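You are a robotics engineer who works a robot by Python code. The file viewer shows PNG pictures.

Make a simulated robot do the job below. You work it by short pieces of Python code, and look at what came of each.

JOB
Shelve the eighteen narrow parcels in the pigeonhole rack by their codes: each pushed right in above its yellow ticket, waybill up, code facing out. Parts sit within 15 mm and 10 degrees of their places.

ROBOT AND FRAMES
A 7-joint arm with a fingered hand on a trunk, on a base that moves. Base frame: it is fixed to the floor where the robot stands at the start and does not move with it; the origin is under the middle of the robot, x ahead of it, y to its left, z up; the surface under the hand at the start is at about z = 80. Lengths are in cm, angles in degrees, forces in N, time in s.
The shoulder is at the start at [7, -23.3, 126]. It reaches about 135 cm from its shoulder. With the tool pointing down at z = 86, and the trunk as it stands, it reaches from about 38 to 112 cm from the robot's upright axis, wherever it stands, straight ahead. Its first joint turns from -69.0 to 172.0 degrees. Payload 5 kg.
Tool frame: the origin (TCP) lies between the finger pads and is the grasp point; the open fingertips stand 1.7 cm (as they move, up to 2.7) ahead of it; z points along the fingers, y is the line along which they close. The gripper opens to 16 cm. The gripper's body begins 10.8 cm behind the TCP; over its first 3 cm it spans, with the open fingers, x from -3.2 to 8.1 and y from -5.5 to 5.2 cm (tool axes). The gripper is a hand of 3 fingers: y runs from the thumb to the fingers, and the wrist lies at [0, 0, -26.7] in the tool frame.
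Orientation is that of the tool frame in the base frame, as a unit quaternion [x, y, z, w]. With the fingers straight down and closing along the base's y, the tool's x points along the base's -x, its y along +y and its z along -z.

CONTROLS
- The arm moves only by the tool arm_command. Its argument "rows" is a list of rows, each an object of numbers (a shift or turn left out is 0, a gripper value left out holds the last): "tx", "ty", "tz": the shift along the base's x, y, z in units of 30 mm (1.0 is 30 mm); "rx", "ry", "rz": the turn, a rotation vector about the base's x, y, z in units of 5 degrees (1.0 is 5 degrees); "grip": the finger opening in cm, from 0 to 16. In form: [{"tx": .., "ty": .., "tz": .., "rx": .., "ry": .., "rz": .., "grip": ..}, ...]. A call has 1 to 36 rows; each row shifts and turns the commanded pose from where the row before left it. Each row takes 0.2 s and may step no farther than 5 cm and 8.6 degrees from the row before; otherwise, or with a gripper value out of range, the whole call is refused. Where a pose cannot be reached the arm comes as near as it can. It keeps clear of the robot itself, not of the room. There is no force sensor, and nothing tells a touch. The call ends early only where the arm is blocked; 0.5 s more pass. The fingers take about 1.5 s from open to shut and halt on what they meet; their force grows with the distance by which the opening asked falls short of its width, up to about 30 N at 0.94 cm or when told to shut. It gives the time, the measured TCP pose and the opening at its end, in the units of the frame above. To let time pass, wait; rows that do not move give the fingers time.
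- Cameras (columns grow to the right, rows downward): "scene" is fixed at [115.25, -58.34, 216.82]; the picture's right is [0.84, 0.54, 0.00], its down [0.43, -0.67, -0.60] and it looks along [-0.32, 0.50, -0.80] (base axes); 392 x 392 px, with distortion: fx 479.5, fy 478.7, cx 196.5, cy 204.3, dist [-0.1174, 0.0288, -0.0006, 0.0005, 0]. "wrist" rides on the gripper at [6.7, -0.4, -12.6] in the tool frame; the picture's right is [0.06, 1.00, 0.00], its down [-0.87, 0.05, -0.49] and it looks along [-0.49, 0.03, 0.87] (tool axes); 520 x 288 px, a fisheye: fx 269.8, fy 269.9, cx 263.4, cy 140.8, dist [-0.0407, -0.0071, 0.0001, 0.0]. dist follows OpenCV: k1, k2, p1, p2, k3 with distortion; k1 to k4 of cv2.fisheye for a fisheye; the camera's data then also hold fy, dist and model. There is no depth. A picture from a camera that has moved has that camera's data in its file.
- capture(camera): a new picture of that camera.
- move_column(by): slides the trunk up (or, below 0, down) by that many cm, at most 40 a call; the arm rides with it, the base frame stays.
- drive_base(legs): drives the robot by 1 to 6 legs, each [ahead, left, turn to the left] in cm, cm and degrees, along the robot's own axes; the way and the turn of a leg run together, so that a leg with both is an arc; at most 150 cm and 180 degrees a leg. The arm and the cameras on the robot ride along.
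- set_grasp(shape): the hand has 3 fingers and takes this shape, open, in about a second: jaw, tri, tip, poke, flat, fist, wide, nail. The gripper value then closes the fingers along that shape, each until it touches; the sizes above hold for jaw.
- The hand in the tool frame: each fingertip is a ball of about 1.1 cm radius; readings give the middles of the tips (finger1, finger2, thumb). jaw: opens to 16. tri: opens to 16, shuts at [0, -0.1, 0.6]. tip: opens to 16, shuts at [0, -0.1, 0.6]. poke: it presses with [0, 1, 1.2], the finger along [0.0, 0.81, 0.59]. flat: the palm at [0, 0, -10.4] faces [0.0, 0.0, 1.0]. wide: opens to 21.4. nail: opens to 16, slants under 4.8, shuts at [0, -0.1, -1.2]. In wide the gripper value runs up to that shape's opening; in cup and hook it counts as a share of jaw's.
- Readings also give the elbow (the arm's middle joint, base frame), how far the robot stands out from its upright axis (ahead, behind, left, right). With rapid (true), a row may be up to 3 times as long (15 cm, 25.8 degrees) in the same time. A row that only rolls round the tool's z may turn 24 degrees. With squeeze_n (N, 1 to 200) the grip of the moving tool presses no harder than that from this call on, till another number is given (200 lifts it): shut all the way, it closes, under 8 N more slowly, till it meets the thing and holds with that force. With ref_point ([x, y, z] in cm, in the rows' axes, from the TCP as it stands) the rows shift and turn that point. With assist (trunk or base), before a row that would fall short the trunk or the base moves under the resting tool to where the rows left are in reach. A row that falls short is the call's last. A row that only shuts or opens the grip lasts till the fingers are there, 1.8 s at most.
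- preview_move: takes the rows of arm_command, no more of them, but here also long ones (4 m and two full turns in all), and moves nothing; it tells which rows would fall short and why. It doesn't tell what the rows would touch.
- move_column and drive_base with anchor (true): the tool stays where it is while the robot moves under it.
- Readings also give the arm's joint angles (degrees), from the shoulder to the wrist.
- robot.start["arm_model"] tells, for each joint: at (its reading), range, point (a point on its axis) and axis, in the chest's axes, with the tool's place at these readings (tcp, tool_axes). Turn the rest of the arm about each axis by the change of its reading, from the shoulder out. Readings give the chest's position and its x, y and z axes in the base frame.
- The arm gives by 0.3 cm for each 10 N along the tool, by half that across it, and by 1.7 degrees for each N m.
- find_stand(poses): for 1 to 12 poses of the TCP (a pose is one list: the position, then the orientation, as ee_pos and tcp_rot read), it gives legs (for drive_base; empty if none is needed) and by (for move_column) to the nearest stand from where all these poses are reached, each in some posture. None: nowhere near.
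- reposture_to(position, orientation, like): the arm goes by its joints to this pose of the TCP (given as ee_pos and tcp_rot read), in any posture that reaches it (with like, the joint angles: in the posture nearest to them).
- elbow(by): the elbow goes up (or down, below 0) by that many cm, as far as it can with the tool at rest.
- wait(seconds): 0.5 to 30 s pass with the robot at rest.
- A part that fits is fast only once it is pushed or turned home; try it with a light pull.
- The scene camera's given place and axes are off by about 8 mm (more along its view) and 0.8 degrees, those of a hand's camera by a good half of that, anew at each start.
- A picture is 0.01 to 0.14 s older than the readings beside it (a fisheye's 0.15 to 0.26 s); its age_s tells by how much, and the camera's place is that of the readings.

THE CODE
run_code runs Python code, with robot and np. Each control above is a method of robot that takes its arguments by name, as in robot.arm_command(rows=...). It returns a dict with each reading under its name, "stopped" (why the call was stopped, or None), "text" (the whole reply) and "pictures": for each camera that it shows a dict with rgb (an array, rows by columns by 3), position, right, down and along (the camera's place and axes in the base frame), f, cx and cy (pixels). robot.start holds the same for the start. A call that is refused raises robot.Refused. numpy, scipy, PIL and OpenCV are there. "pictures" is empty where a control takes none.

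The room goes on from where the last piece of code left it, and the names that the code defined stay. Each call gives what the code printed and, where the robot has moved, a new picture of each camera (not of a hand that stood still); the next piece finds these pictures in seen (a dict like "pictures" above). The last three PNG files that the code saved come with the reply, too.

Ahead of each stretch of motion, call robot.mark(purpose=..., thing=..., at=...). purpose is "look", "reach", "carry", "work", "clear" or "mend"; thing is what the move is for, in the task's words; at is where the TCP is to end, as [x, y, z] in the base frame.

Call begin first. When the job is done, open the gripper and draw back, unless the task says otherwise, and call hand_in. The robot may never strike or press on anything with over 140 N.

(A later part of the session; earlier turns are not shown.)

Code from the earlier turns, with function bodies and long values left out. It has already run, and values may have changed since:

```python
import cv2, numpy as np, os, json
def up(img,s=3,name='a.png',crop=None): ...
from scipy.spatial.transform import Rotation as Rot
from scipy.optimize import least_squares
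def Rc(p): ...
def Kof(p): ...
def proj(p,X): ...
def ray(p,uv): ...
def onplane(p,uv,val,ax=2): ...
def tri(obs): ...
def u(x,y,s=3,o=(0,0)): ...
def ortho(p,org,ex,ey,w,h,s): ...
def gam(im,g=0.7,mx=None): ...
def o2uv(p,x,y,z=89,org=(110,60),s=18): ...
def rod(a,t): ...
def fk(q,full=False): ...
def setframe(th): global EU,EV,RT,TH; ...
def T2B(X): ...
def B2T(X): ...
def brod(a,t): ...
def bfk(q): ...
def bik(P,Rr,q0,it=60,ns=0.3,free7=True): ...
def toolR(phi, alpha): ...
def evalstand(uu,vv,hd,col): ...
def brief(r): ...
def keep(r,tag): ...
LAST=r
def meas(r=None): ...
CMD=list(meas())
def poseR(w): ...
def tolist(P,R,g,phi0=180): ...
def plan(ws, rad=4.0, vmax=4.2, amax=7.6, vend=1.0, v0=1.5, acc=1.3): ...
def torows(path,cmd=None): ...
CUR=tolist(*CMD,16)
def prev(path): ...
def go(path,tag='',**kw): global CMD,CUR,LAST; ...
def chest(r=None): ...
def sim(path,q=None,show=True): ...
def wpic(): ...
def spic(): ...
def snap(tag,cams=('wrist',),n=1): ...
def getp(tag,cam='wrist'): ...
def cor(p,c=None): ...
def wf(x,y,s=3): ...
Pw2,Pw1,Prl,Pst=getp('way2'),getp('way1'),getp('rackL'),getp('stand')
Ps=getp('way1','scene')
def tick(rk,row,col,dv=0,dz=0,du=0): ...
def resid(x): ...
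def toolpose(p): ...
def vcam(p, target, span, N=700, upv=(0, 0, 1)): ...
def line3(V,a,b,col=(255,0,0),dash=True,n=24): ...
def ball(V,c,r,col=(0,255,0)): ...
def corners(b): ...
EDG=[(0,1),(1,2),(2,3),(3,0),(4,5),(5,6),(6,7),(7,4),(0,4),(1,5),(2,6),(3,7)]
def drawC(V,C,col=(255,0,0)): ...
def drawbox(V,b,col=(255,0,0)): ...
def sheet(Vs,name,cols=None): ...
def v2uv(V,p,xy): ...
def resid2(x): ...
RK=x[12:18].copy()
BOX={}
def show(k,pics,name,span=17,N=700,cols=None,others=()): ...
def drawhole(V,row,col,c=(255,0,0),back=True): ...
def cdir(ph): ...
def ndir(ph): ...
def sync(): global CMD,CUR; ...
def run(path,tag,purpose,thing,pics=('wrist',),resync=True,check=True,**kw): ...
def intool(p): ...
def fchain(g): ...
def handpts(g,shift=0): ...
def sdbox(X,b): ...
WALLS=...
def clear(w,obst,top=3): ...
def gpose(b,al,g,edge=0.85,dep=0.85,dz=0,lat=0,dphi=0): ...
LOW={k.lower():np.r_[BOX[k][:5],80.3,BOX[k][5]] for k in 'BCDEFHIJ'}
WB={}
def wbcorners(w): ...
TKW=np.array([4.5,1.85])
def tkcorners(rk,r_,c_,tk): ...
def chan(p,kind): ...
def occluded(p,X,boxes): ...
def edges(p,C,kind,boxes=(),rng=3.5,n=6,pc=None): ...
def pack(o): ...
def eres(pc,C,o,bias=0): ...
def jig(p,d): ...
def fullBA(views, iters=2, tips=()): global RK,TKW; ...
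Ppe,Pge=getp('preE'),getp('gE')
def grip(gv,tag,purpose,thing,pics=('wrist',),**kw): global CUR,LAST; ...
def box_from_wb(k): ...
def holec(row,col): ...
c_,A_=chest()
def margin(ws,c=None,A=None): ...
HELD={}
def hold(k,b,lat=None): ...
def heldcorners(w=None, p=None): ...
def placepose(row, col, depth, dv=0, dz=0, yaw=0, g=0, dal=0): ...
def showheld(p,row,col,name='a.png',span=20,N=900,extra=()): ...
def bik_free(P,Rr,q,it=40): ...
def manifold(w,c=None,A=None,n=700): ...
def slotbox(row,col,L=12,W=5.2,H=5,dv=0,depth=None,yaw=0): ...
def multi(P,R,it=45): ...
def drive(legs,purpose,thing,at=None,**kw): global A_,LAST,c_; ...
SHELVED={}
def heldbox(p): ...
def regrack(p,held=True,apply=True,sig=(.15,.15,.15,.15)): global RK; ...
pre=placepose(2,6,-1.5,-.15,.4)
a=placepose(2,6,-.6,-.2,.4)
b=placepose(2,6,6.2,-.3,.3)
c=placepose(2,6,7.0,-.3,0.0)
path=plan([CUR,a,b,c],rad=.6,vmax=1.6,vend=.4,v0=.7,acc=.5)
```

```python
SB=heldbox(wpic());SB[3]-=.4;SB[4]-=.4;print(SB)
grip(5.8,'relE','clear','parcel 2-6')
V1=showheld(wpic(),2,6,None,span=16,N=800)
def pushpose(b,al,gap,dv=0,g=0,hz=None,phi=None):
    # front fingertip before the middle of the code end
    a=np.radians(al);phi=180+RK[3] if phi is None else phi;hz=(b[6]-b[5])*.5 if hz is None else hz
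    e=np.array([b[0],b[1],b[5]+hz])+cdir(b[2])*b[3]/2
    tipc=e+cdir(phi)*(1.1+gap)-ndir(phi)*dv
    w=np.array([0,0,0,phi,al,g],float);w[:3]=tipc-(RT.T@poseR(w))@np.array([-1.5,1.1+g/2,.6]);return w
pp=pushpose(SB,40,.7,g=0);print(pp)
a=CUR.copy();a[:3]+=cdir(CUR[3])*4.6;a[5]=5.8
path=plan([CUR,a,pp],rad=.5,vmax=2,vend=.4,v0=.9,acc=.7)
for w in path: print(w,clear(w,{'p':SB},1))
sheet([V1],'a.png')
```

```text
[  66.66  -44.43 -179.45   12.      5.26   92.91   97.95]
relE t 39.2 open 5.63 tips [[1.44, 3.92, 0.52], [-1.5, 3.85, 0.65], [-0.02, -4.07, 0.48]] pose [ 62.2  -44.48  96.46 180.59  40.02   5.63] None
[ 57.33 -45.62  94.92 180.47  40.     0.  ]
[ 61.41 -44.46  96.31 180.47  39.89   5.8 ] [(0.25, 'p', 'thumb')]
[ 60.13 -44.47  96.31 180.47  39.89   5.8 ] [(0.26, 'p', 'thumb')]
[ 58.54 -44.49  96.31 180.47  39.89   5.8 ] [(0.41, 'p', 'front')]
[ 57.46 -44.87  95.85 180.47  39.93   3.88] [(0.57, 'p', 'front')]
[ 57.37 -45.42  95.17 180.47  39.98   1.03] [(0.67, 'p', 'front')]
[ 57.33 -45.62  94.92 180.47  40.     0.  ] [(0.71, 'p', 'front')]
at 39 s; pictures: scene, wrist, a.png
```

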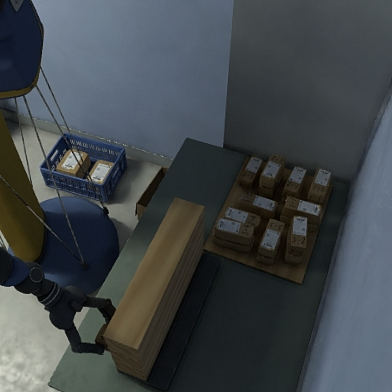

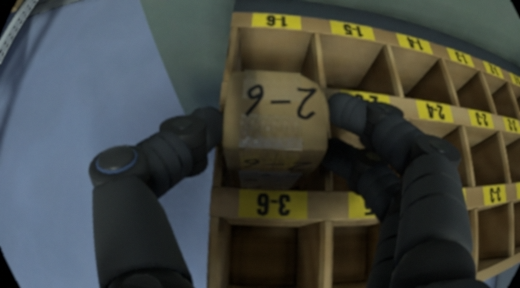

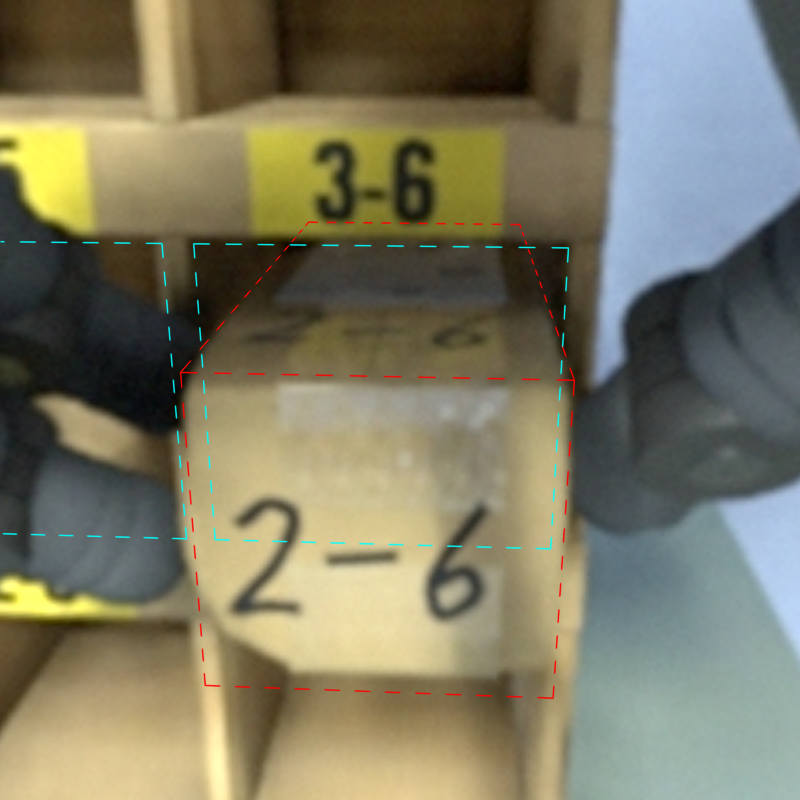

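```python
path[3,5]=5.2;path[4,5]=2.0
SB[5]-=.1;SB[6]-=.1
FIN=slotbox(2,6,L=12,W=5.26,H=4.9,dv=-.6)
pe=pushpose(FIN,40,-.1,g=0);print(pp,pe)
run(path,'bkE','clear','parcel 2-6',resync=False);print(LAST['fingertips'])
p=wpic();V=vcam(p,corners(SB).mean(0),16,800);drawbox(V,SB);drawhole(V,2,6,(0,255,255),False)
P,R=toolpose(p)
for t in p['tips']: ball(V,P+R@t,1.1)
sheet([V],'a.png')
```

```text
[ 57.33 -45.62  94.92 180.47  40.     0.  ] [ 59.64 -45.88  94.75 180.47  40.     0.  ]
bkE t 40.9 meas [ 57.32 -45.63  95.01 180.59  40.02   3.32] err [-0.01 -0.01  0.09  0.12  0.02  3.32] q [  64.  114. -131.  113.   16.  -18.    5.] stopped None
[[1.48, 2.62, 0.58], [-1.52, 3.42, 0.68], [-0.05, -2.56, 0.52]]
at 42 s; pictures: scene, wrist, a.png
```

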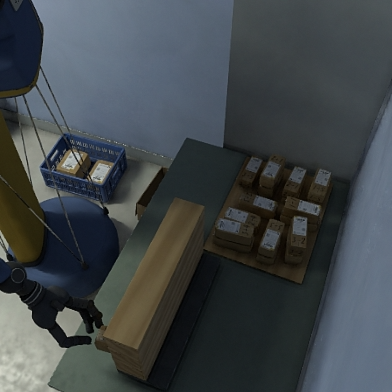

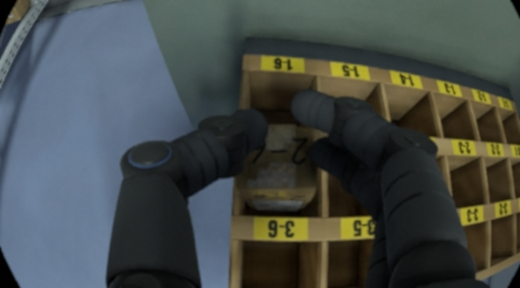

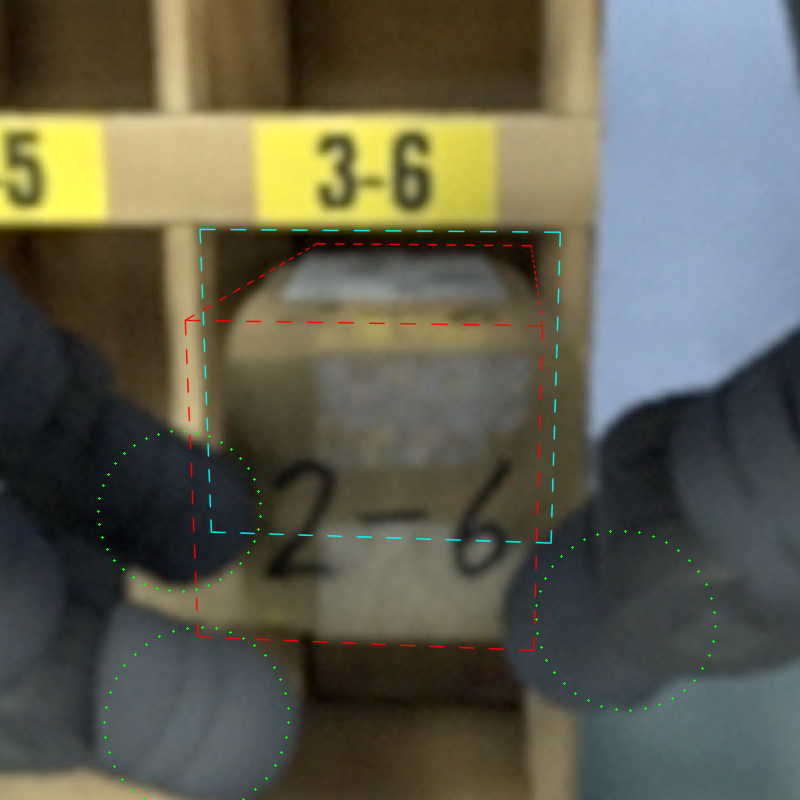

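```python
LAST=robot.wait(seconds=.5);print(LAST['text'])
snap('bkE2',('scene','wrist'),n=1)
p=wpic();V=vcam(p,corners(SB).mean(0),16,800);drawbox(V,SB);drawhole(V,2,6,(0,255,255),False)
P,R=toolpose(p)
for t in p['tips']: ball(V,P+R@t,1.1)
V2=vcam(spic(),corners(SB).mean(0)-EU*6,24,800,upv=EV);drawbox(V2,SB)
for t in p['tips']: ball(V2,P+R@t,1.1)
sheet([V,V2],'a.png')
```

```text
t: 43.2
ee_pos: [65.52, -32.66, 95.07]
tcp_rot: [-0.105, 0.934, 0.04, 0.339]
opening: 0.54
shape: jaw
fingertips: [[1.55, 0.89, 0.47], [-1.48, 3.05, 0.58], [0.06, -0.03, 0.07]]
joint angles: [63.4, 114.0, -130.6, 113.1, 15.8, -18.2, 5.0]
elbow: [29.57, -51.27, 161.51]
trunk travel left (down, up): [-93.4, 0.6]
robot x, y, heading: [-10.85, 14.0, 40.8]
stands out: [32.0, 28.0, 28.0, 89.7]
chest position: [-9.74, 13.16, 154.76]
chest axes: [[0.7588, 0.6513, -0.0002], [-0.6513, 0.7588, 0.0061], [0.0041, -0.0045, 1.0]]
at 43 s; pictures: scene, wrist, a.png
```

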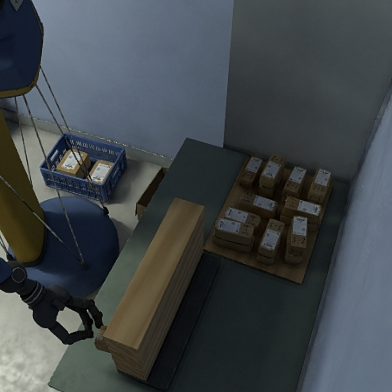

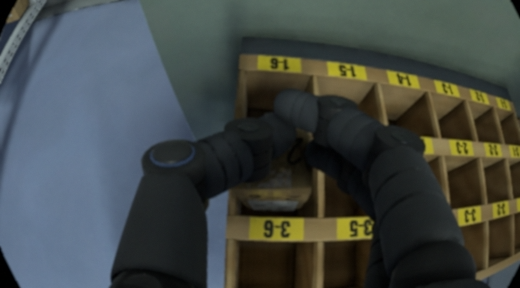

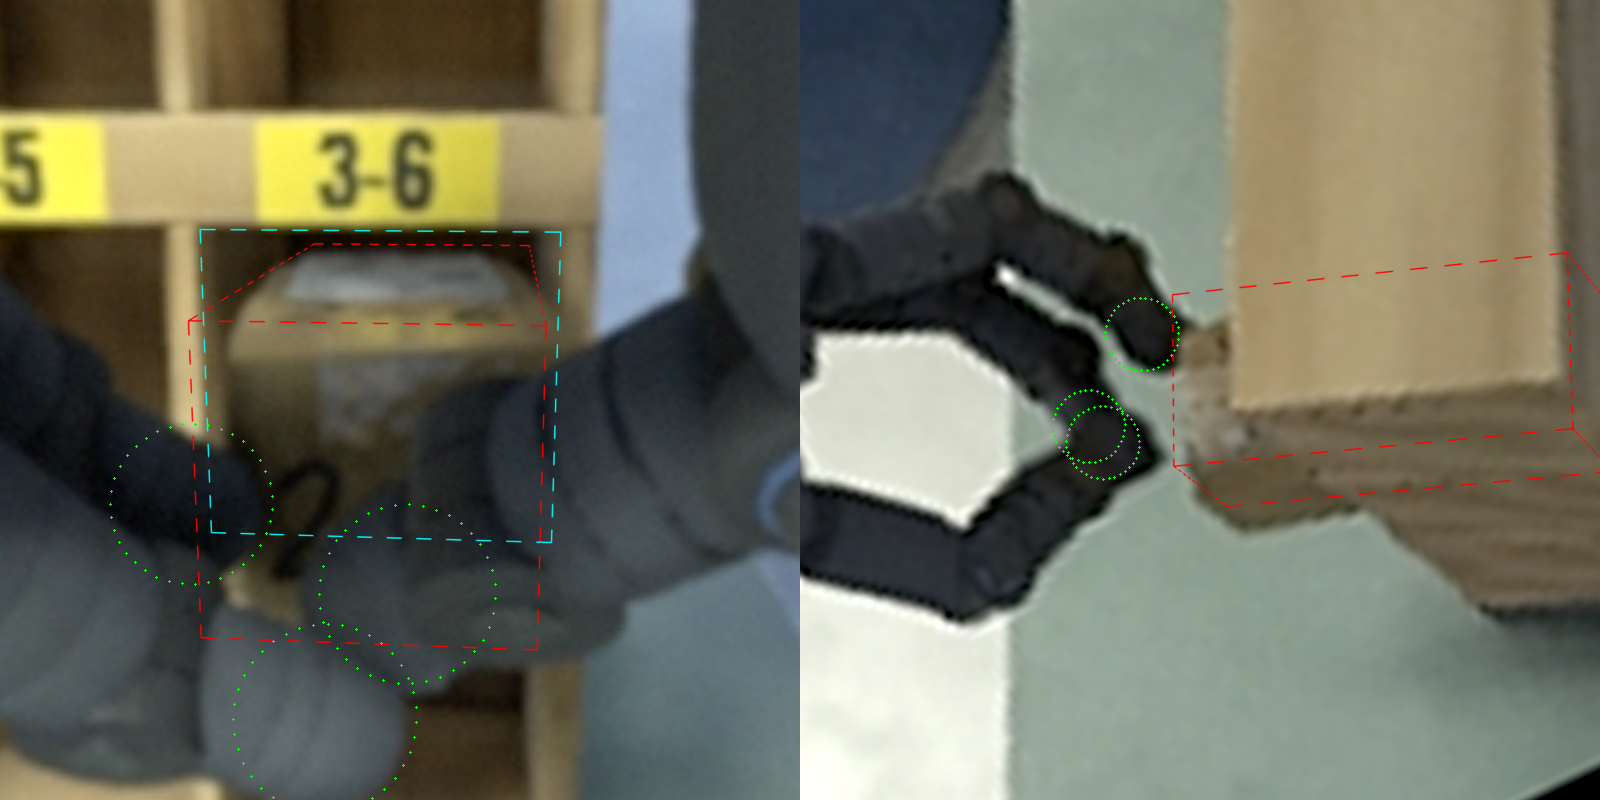

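```python
Pa=getp('relE');Pb=getp('bkE')
Va=showheld(Pa,2,6,None,span=16,N=800);Vb=vcam(Pb,corners(SB).mean(0),16,800)
fa=[(274,303),(506,309),(280,383),(507,388),(233,607),(300,611),(485,510),(361,558)]
fb=[(283,299),(508,299),(315,352),(530,355),(270,573),(332,573),(508,468),(390,517)]
VaT=dict(Va);X=[]
for i,f in enumerate(fa):
    r_=B2T(ray(Va,f)[0]);o=B2T(Va['position'])
    t=((SB[6]-.05)-o[2])/r_[2] if i<2 else (SB[0]-6-o[0])/r_[0]
    X.append(o+t*r_)
X=np.array(X);print(X);piv=np.array([65.4,SB[1],SB[5]])
def f(d):
    Y=(X-piv)@Rot.from_euler('yz',d[3:5],degrees=True).as_matrix().T+piv+d[:3]
    return np.r_[(proj(Vb,T2B(Y))-fb).ravel()/3,d[2]/.05]
s=least_squares(f,np.zeros(5));print(s.x,s.fun.round(1),np.sqrt(np.diag(np.linalg.inv(s.jac.T@s.jac))))
P,R=meas();print([B2T(P+R@t) for t in LAST['fingertips']])
```

```text
[[ 65.14 -42.28  97.8 ]
 [ 64.98 -46.4   97.8 ]
 [ 60.66 -43.21  97.84]
 [ 60.66 -46.26  97.83]
 [ 60.66 -42.36  94.32]
 [ 60.66 -43.36  94.3 ]
 [ 60.66 -46.02  96.03]
 [ 60.66 -44.27  95.21]]
[ 0.21 -0.12 -0.09 -3.57  6.21] [-0.2 -1.8  0.5 -1.2  1.1  0.1 -1.  -1.  -0.8  0.1  0.1  0.6 -0.1  0.2  0.5  0.9 -1.9] [0.15 0.05 0.04 0.56 0.55]
[array([ 56.55, -44.49,  93.72]), array([ 58.9 , -42.29,  95.59]), array([ 57.46, -45.4 ,  94.98])]
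at 43 s; pictures: none, as the robot has not moved
```

```python
a=CUR.copy();a[0]-=.7;a[1]-=.3;a[5]=0
run(np.array([(CUR+a)/2,a,a]),'bkE3','mend','parcel 2-6',resync=False,pics=('scene','wrist'));print(LAST['fingertips'])
p=wpic();V=vcam(p,corners(SB).mean(0),16,800);drawbox(V,SB);drawhole(V,2,6,(0,255,255),False)
P,R=toolpose(p)
for t in p['tips']: ball(V,P+R@t,1.1)
V2=vcam(spic(),corners(SB).mean(0)-EU*6,24,800,upv=EV);drawbox(V2,SB)
for t in p['tips']: ball(V2,P+R@t,1.1)
sheet([V,V2],'a.png')
```

```text
bkE3 t 44.2 meas [ 56.65 -46.08  94.99 181.06  39.91   0.  ] err [ 0.02 -0.16  0.07  0.59 -0.09  0.  ] q [  63.  114. -131.  113.   16.  -18.    5.] stopped None
[[1.52, 0.66, 0.58], [-1.52, 2.03, 0.59], [-0.01, -0.58, 0.52]]
at 44 s; pictures: scene, wrist, a.png
```

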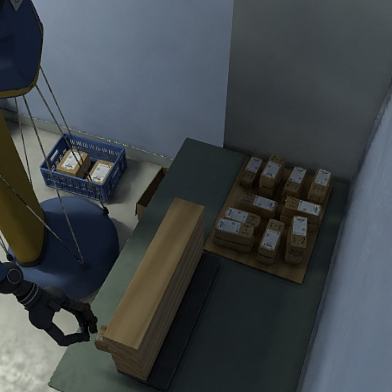

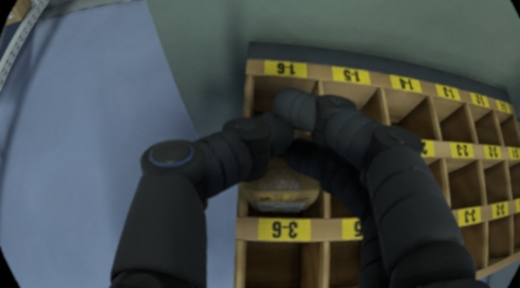

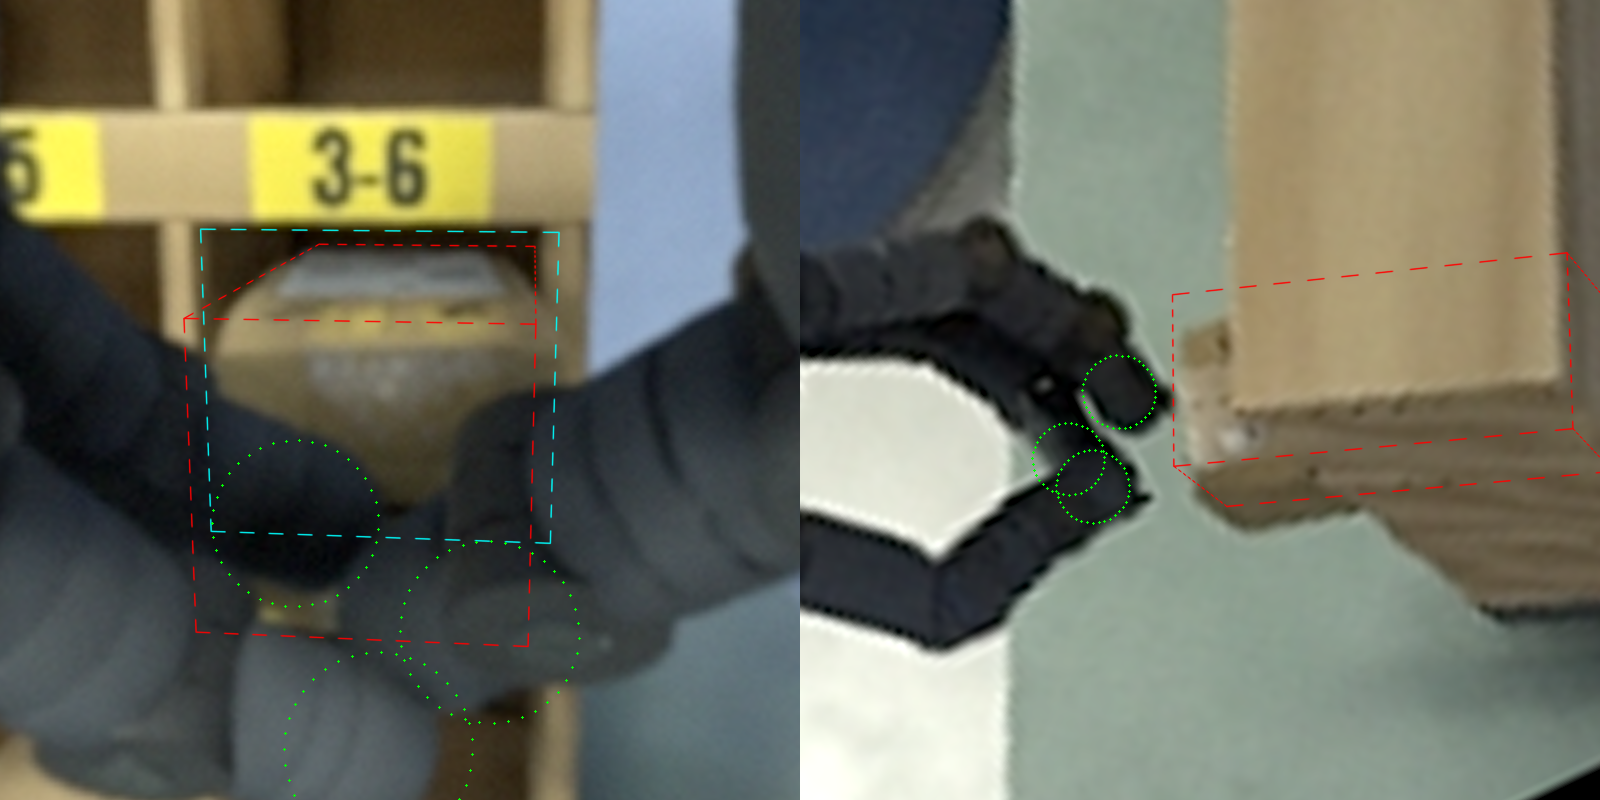

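```python
FIN=slotbox(2,6,L=12,W=5.26,H=4.6,dv=-.55)
pe=pushpose(FIN,40,-.2,g=1.6,dv=.5);print(CUR,pe)
a=pe.copy();a[0]=CUR[0]+1.2
path=plan([CUR,a,pe],rad=.4,vmax=1.1,vend=.25,v0=.6,acc=.35);path[:,5]=1.6
run(path,'puE','work','parcel 2-6',resync=False,pics=('scene','wrist'));print(LAST['fingertips'])
def showslot(b,row,col,p=None,name='a.png',span=16):
    p=p or wpic();V=vcam(p,corners(b).mean(0),span,800);drawbox(V,b);drawhole(V,row,col,(0,255,255),False)
    V2=vcam(spic(),corners(b).mean(0)-EU*6,24,800,upv=EV);drawbox(V2,b)
    P,R=toolpose(spic())
    for t in p['tips']: ball(V2,P+R@t,1.1)
    sheet([V,V2],name)
showslot(FIN,2,6)
```

```text
[ 56.63 -45.92  94.92 180.47  40.     0.  ] [ 59.74 -46.13  94.6  180.47  40.     1.6 ]
puE t 45.7 meas [ 59.09 -46.24  94.58 181.39  39.68   1.67] err [-0.65 -0.11 -0.02  0.92 -0.32  0.07] q [  62.  114. -128.  112.   13.  -17.    6.] stopped None
[[1.47, 1.93, 0.58], [-1.52, 2.03, 0.59], [0.05, -2.02, 0.53]]
at 46 s; pictures: scene, wrist, a.png
```

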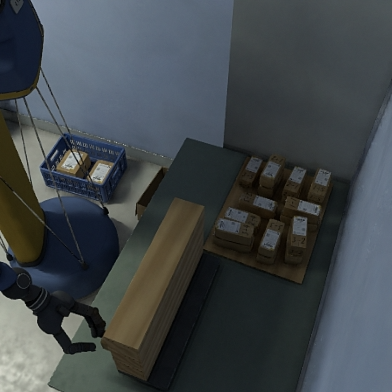

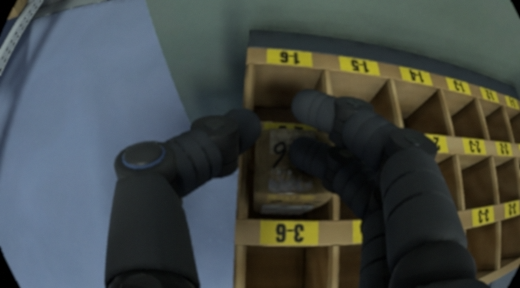

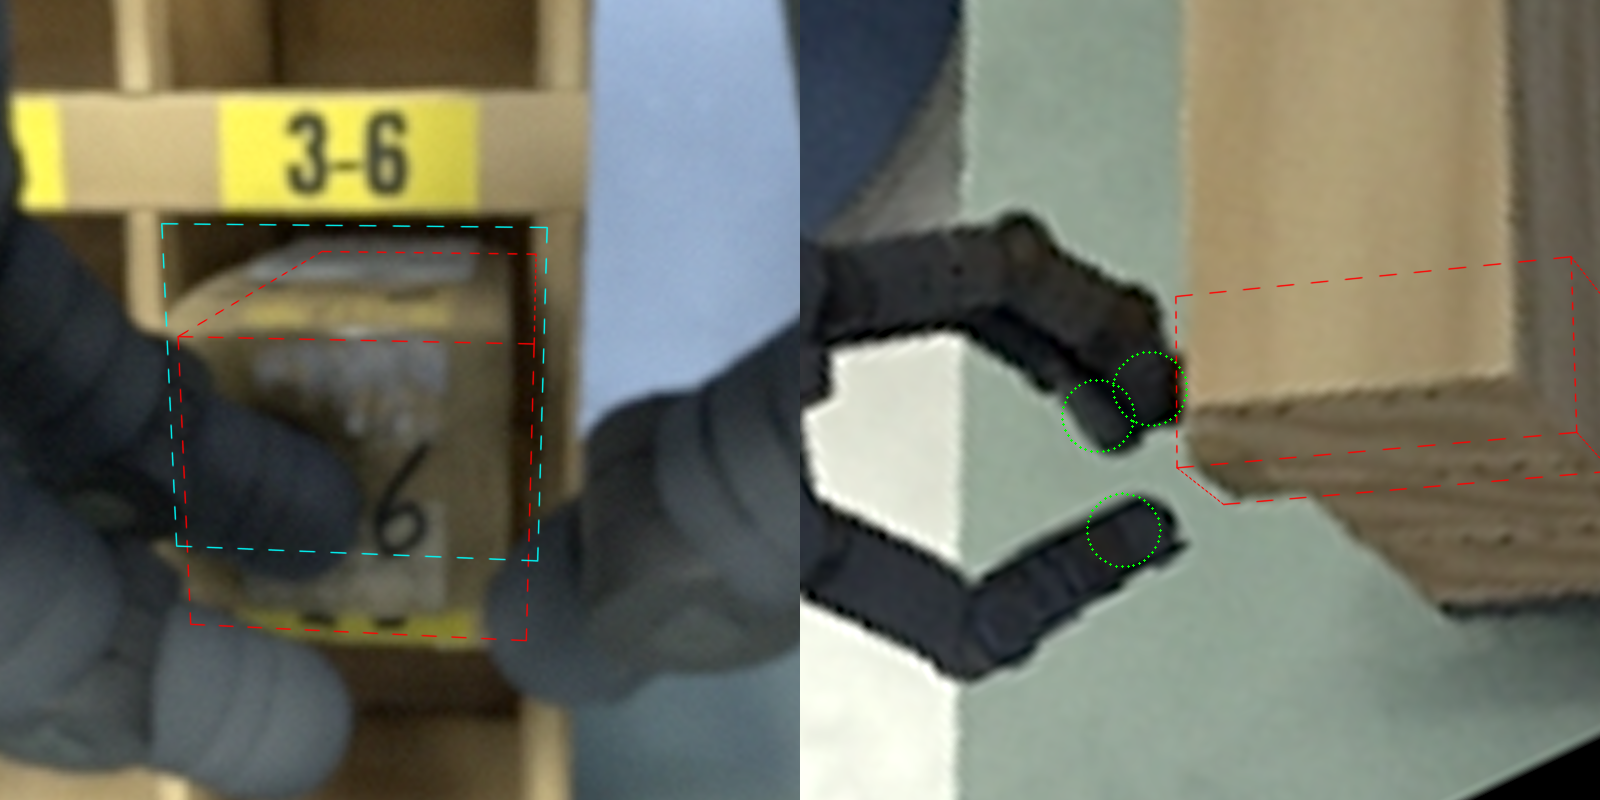

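```python
a=CUR.copy();a[0]-=2.5;a[5]=2.5
path=plan([CUR,a,[54,-40,97,180,30,6.5]],rad=1.5,vmax=3,vend=1.5)
run(path,'outE','clear','parcel 2-6',pics=('scene','wrist'))
regrack(wpic(),held=False,apply=False)
FIN=slotbox(2,6,L=12.1,W=5.26,H=4.6,dv=0,depth=8.35)
showslot(FIN,2,6)
```

```text
outE t 47.8 meas [ 54.26 -39.93  97.06 180.51  30.22   6.36] err [ 0.26  0.07  0.06  0.51  0.22 -0.14] q [  58.  117. -118.  122.   -2.  -23.   12.] stopped None
rack shift [ 0.04 -0.01  0.07 -0.01  0.19] sd [0.02 0.01 0.02 0.06] n 11 med 0.28 -> [ 65.45 -25.94  83.9    0.46]
at 48 s; pictures: scene, wrist, a.png
```

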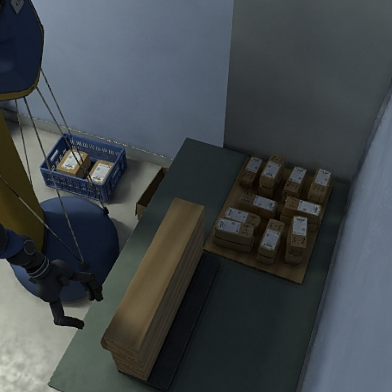

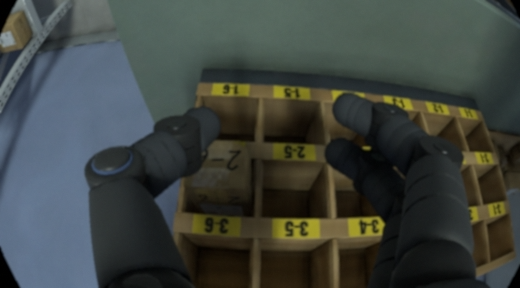

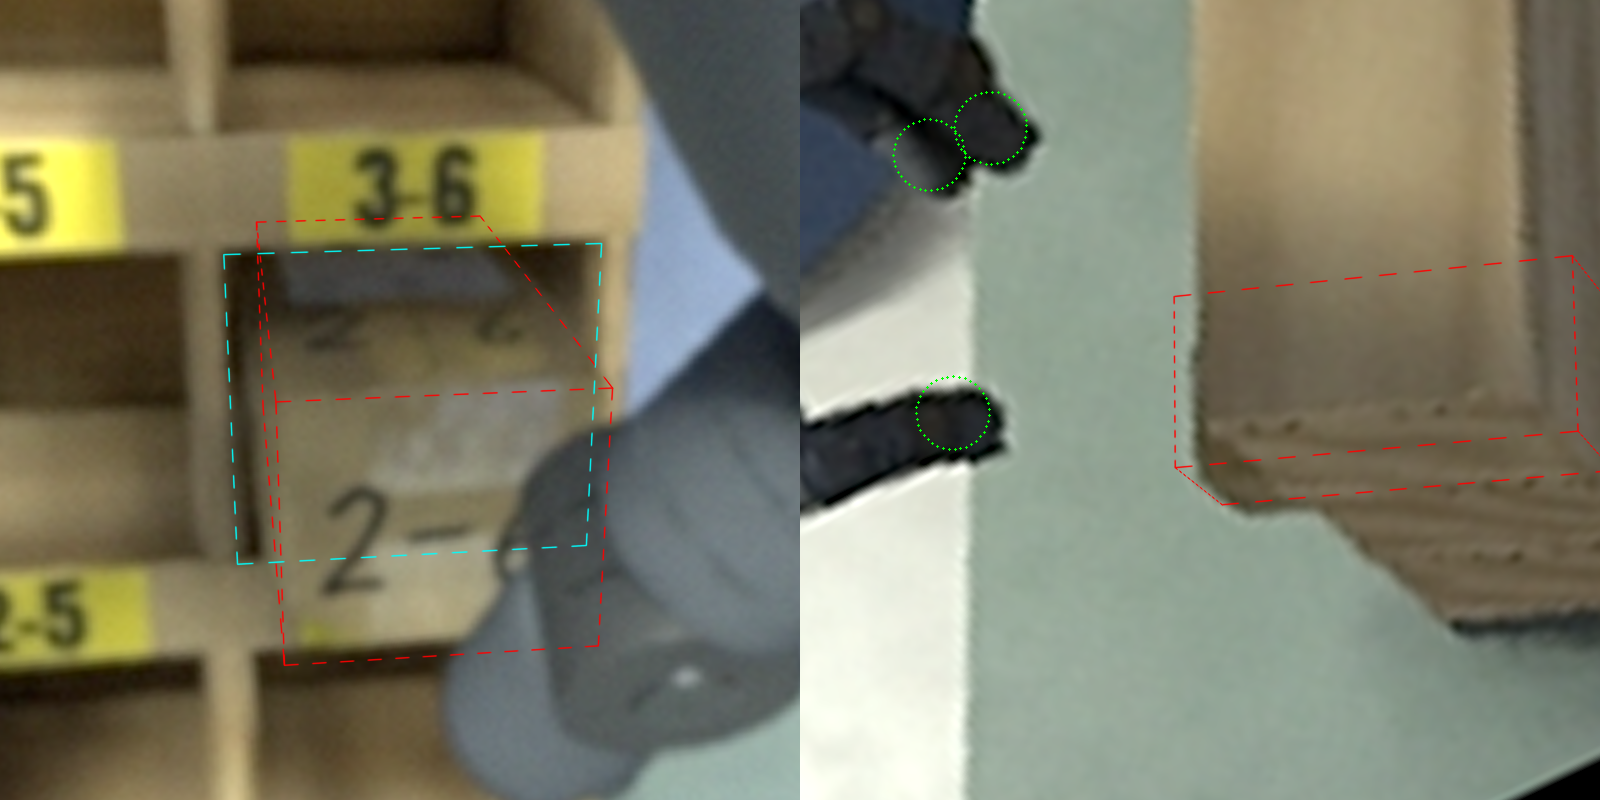

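```python
bE=BOX['E'];ce=T2B(np.array([bE[0],bE[1],88])+cdir(bE[2])*6)
Vs=[vcam(p,ce,8,500) for p in (Pw1,Pw2,Ppe,Pge)]
ce2=corners(FIN)[[0,1,4,5]].mean(0)
Vs+=[vcam(getp(t),ce2,8,500) for t in ('puE','outE')]
PV=[Pw1,Pw2,Ppe,Pge,getp('puE'),getp('outE')];VV=Vs
sheet(Vs,'a.png',3)
```

```text
at 48 s; pictures: a.png
```

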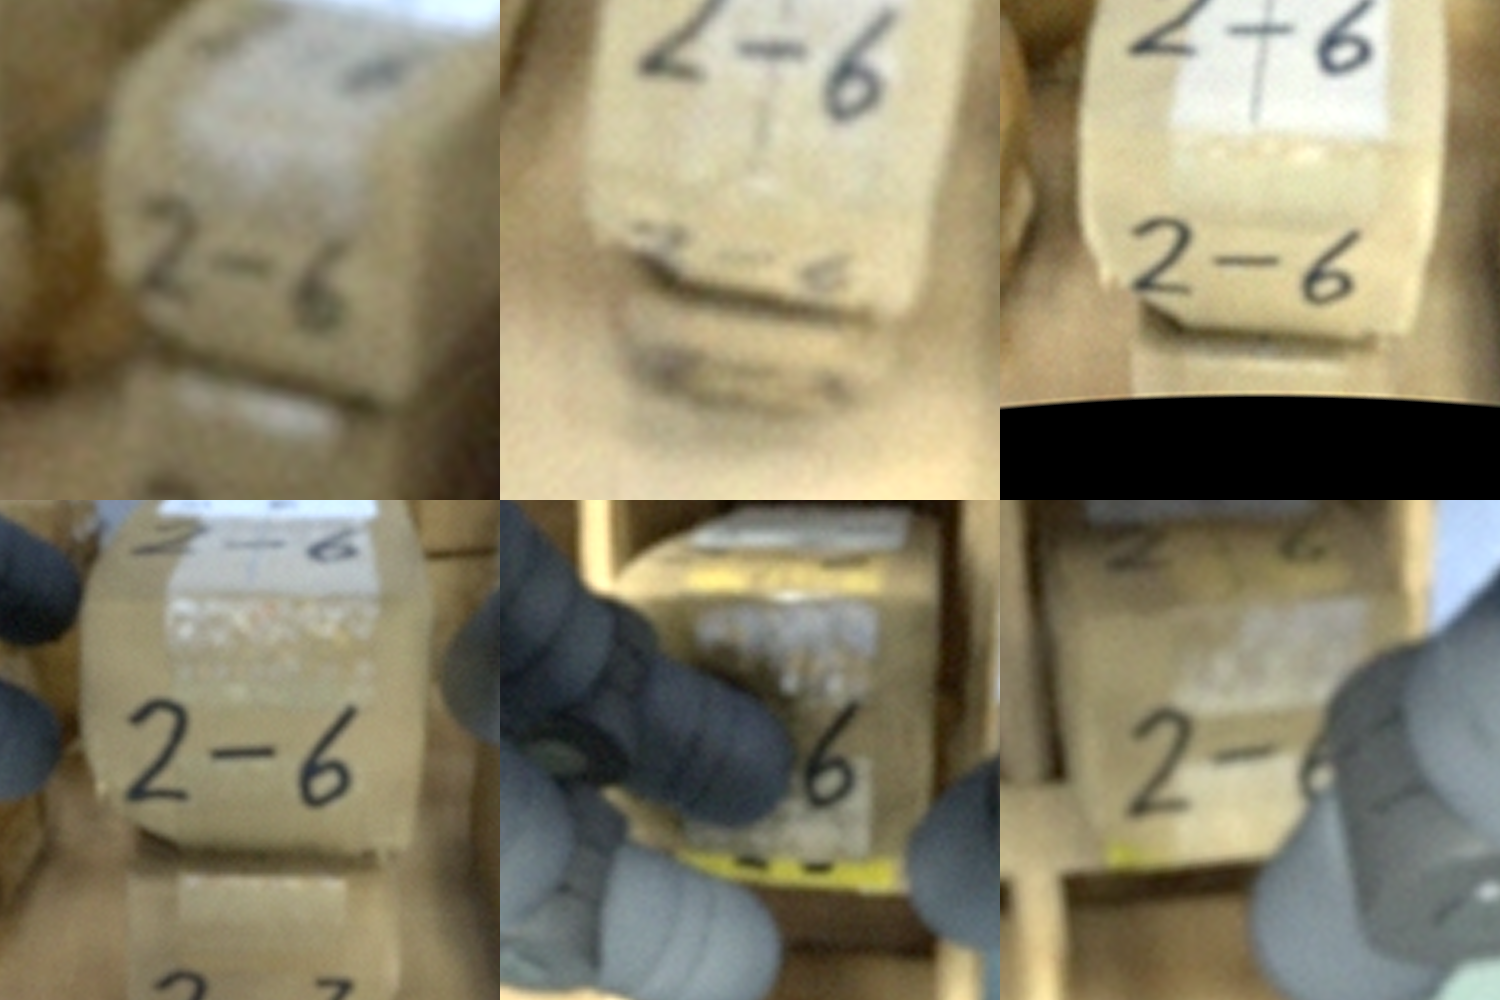

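```python
F={'dash':[(240,267),(245,256),(245,261),(244,252),None,(241,256)],
'6loop':[(318,306),(325,276),(327,284),(328,283),(330,284),None],
'2bl':[(145,290),None,(136,290),(128,298),None,(130,313)],
'top':[None,None,(275,135),(272,97),(285,97),(272,100)],
'bot':[(260,368),(250,293),(250,335),(245,348),None,(240,368)]}
for k,v in F.items():
    X,e=tri([(V,np.array(xy,float)) for V,xy in zip(VV[:4],v[:4]) if xy]);X=B2T(X);d=X-[bE[0],bE[1],0]
    print(k,'along',(d@cdir(bE[2])).round(2),'lat',(d@ndir(bE[2])).round(2),'z',X[2].round(2),e)
    for V,xy in zip(VV[4:],v[4:]):
        if xy: print('    final, z=floor+%.2f'%(X[2]-85.85),B2T(onplane(V,xy,holec(2,6)[2]+X[2]-85.85)),B2T(V['position']))
print(WB['E'],bE)
```

```text
dash along 6.1 lat -0.07 z 87.86 [array([ 2.6, -8. ]), array([-1.1,  1.7]), array([-0.5, -1.2]), array([0.5, 8.1])]
    final, z=floor+2.01 [[ 62.19 -44.08  94.81]] [ 41.44 -41.17 104.91]
6loop along 6.03 lat 1.26 z 87.37 [array([ 1.7, -3.7]), array([0.5, 2. ]), array([-0.6, -2.2]), array([-0.9,  4.5])]
    final, z=floor+1.52 [[ 62.61 -45.37  94.32]] [ 45.46 -47.46 100.49]
2bl along 6.06 lat -1.94 z 86.89 [array([-2.6, -6.1]), array([-1.7, -2.1]), array([5.2, 7.5])]
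    final, z=floor+1.04 [[ 62.29 -42.24  93.85]] [ 41.44 -41.17 104.91]
top along 6.06 lat 0.35 z 90.56 [array([-1.3, -0.1]), array([1.3, 0. ])]
    final, z=floor+4.71 [[ 62.15 -44.65  97.52]] [ 45.46 -47.46 100.49]
    final, z=floor+4.71 [[ 62.07 -44.55  97.52]] [ 41.44 -41.17 104.91]
bot along 5.99 lat 0.03 z 85.88 [array([-8.6, -5.6]), array([ 1.3, -1.8]), array([ 1.3, -5.3]), array([ 6.3, 10.2])]
    final, z=floor+0.03 [[ 61.98 -44.02  92.83]] [ 41.44 -41.17 104.91]
[ 87.75  20.77  90.52 176.88   7.21   4.27] [ 85.65  20.89 176.88  12.     5.2   85.5   90.52]
at 48 s; pictures: none, as the robot has not moved
```

```python
SHELVED['2-6']=slotbox(2,6,L=12.0,W=5.26,H=4.7,dv=0.1)
for t in ('relE','bkE','bkE2','bkE3','puE','outE'):
    print(t,B2T(getp(t)['ee']),end=' ');regrack(getp(t),held=False,apply=False,sig=(.5,.5,.5,.3))
p=getp('puE');P,R=toolpose(p);print([B2T(P+R@t) for t in p['tips']]);print(LAST['chest position'],LAST['chest axes'])
```

```text
relE [ 62.2  -44.48  96.46] rack shift [ 0.01  0.04  0.08 -0.04  0.21] sd [0.02 0.01 0.01 0.07] n 10 med 0.34 -> [ 65.42 -25.89  83.91   0.43]
bkE [ 57.32 -45.63  95.01] rack shift [-0.    0.03  0.04  0.01  0.25] sd [0.02 0.02 0.02 0.08] n 10 med 0.26 -> [ 65.41 -25.9   83.87   0.48]
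bkE2 [ 57.46 -45.37  95.07] rack shift [-0.07  0.    0.06 -0.05  0.25] sd [0.02 0.02 0.01 0.07] n 12 med 0.24 -> [ 65.34 -25.93  83.89   0.42]
bkE3 [ 56.65 -46.08  94.99] rack shift [-0.06  0.09  0.1  -0.05  0.26] sd [0.03 0.02 0.02 0.08] n 11 med 0.33 -> [ 65.35 -25.84  83.93   0.42]
puE [ 59.09 -46.24  94.58] rack shift [0.04 0.03 0.15 0.19 0.26] sd [0.02 0.02 0.02 0.08] n 10 med 0.32 -> [ 65.45 -25.9   83.98   0.66]
outE [ 54.26 -39.93  97.06] rack shift [ 0.04 -0.01  0.07 -0.01  0.19] sd [0.02 0.01 0.02 0.07] n 11 med 0.27 -> [ 65.45 -25.94  83.9    0.46]
[array([ 58.28, -44.33,  93.2 ]), array([ 60.59, -44.17,  95.1 ]), array([ 59.44, -48.25,  94.14])]
[-9.91, 13.11, 153.81] [[0.7589, 0.6512, 0.0], [-0.6512, 0.7589, 0.0064], [0.0042, -0.0049, 1.0]]
at 48 s; pictures: none, as the robot has not moved
```

```python
DEP=8.3;SHELVED['2-6']=slotbox(2,6,L=12.0,W=5.26,H=4.75,dv=0.1);RK[2]+=.05
for nm_,xy,xx in (('thumb PIP',(1208,383),1.35),('thumb DIP',(1003,483),1.2),('f1 PIP',(240,420),2.8),('f1 DIP',(420,537),2.7)): print(nm_,onplane(intool(getp('turnE')),wf(*xy),xx,0))
print(fchain(5.2))
ON={**BOX,**LOW};ON.pop('E');LOW['e'][6]=85.75
def obst(excl=()): return {k:v for k,v in {**ON,**WALLS,**SHELVED}.items() if k not in excl}
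def boxpts(C,n=5):
    t=np.linspace(0,1,n);return np.concatenate([C[i]+t[:,None]*(C[j]-C[i]) for i,j in EDG])
def pathclear(path,excl=(),held=False,skip=0,pexcl=()):
    ob=obst(excl);best={};P_=np.vstack([CUR[None,:6],path[:,:6]]);dense=np.vstack([P_[1:],(P_[1:]+P_[:-1])/2])
    for w in dense:
        w=w.copy()
        if held: w[5]=HELD['W']
        for d,k,l in clear(w,ob,3):
            if d<best.get(k,(9,))[0]: best[k]=(d,l)
        if held:
            X=B2T(boxpts(heldcorners(w),7))
            for k,b in ob.items():
                if k in pexcl: continue
                d=round(float(sdbox(X,b).min()),2)
                if d<best.get(k,(9,))[0]: best[k]=(d,'parcel')
    out=sorted(best.items(),key=lambda a:a[1][0])[:5];print('clearance',out);return out[0][1][0] if out else 9
def near(ph,ref): return (ph-ref+180)%360-180+ref
BOX['D'][2]=near(BOX['D'][2],270)
pg=gpose(BOX['D'],33,7,dz=5.5);print(pg)
path=plan([CUR,[54,4,95,182,20,7],[66,17,99,210,20,7],[pg[0]-3,pg[1]-2,98,pg[3]-5,32,7],pg],rad=[8,12,4],vmax=4.7,amax=8.2)
print(len(path));pathclear(path);prev(path);
```

```text
thumb PIP [[ 1.35 -6.4  -5.35]]
thumb DIP [[ 1.2  -4.36 -1.94]]
f1 PIP [[ 2.8   6.27 -5.57]]
f1 DIP [[ 2.7   4.99 -1.77]]
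(array([  3.5, -10.7]), array([ 6.72, -5.46]), array([ 4.98, -1.77]), array([3.7 , 0.58]))
[103.61  30.22  93.84 266.13  33.     7.  ]
25
clearance [('wall', (2.56, 'thumb')), ('D', (2.59, 'rear')), ('C', (2.74, 'rear')), ('B', (4.88, 'rear')), ('2-6', (6.16, 'thumb'))]
25 rows: every row is in reach
fingertips at the last pose, as now bent (base frame): [[91.0, 49.2, 92.4], [90.6, 51.7, 94.0], [99.4, 51.5, 93.4]]
at 48 s; pictures: scene, wrist
```

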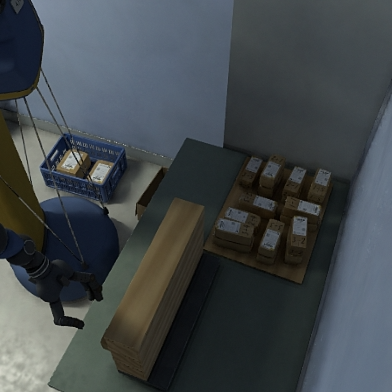

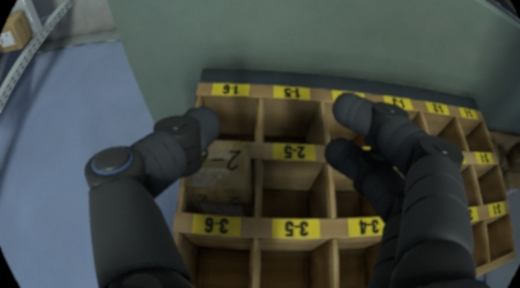

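```python
def fchain(g):
    ty=g/2+1.1;tip=np.array([ty,.58]);m=np.array([3.5,-10.7]);l1=6.08;l2=6.68
    d=tip-m;D=np.linalg.norm(d);a=(l1*l1-l2*l2+D*D)/(2*D);h=np.sqrt(max(l1*l1-a*a,0));e=d/D
    pip=m+a*e+h*np.array([e[1],-e[0]]);dip=pip+(tip-pip)*.61
    return m,pip,dip,tip
print(fchain(5.2),fchain(8.7))
bw=B2T(onplane(cor(Ps),[u(1047,570),u(895,1170)],79.8));bw2=B2T(onplane(cor(Pw2),[wf(700,238),wf(1400,315)],79.8));print(bw,bw2)
sh=B2T(onplane(cor(Ps),[u(672,440),u(740,460)],79.8));sh2=B2T(onplane(cor(Pw2),[wf(232,840),wf(290,570)],79.8));print(sh,sh2)
if min(bw[:,0].min(),bw2[:,0].min())>113.3:
    run(path,'preD','reach','parcel 1-5',pics=('scene','wrist'))
    p=wpic();up(gam(p['rgb'][::-1,::-1]),3,'w.png');show('D',[p,Pw2],'a.png',N=800)
```

```text
(array([  3.5, -10.7]), array([ 6.57, -5.45]), array([ 4.82, -1.77]), array([3.7 , 0.58])) (array([  3.5, -10.7]), array([ 7.19, -5.87]), array([ 6.13, -1.94]), array([5.45, 0.58]))
[[114.83  43.05  79.8 ]
 [115.32 -34.51  79.8 ]] [[114.38  27.38  79.8 ]
 [114.65 -33.68  79.8 ]]
[[64.48 46.23 79.8 ]
 [73.85 46.18 79.8 ]] [[70.01 46.62 79.8 ]
 [85.95 47.69 79.8 ]]
preD t 53.9 meas [103.54  30.06  93.89 265.98  32.57   6.93] err [-0.07 -0.16  0.05 -0.15 -0.43 -0.07] q [  76.   38. -104.   47.  -40.   29.  -37.] stopped None
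at 54 s; pictures: scene, wrist, w.png, a.png
```

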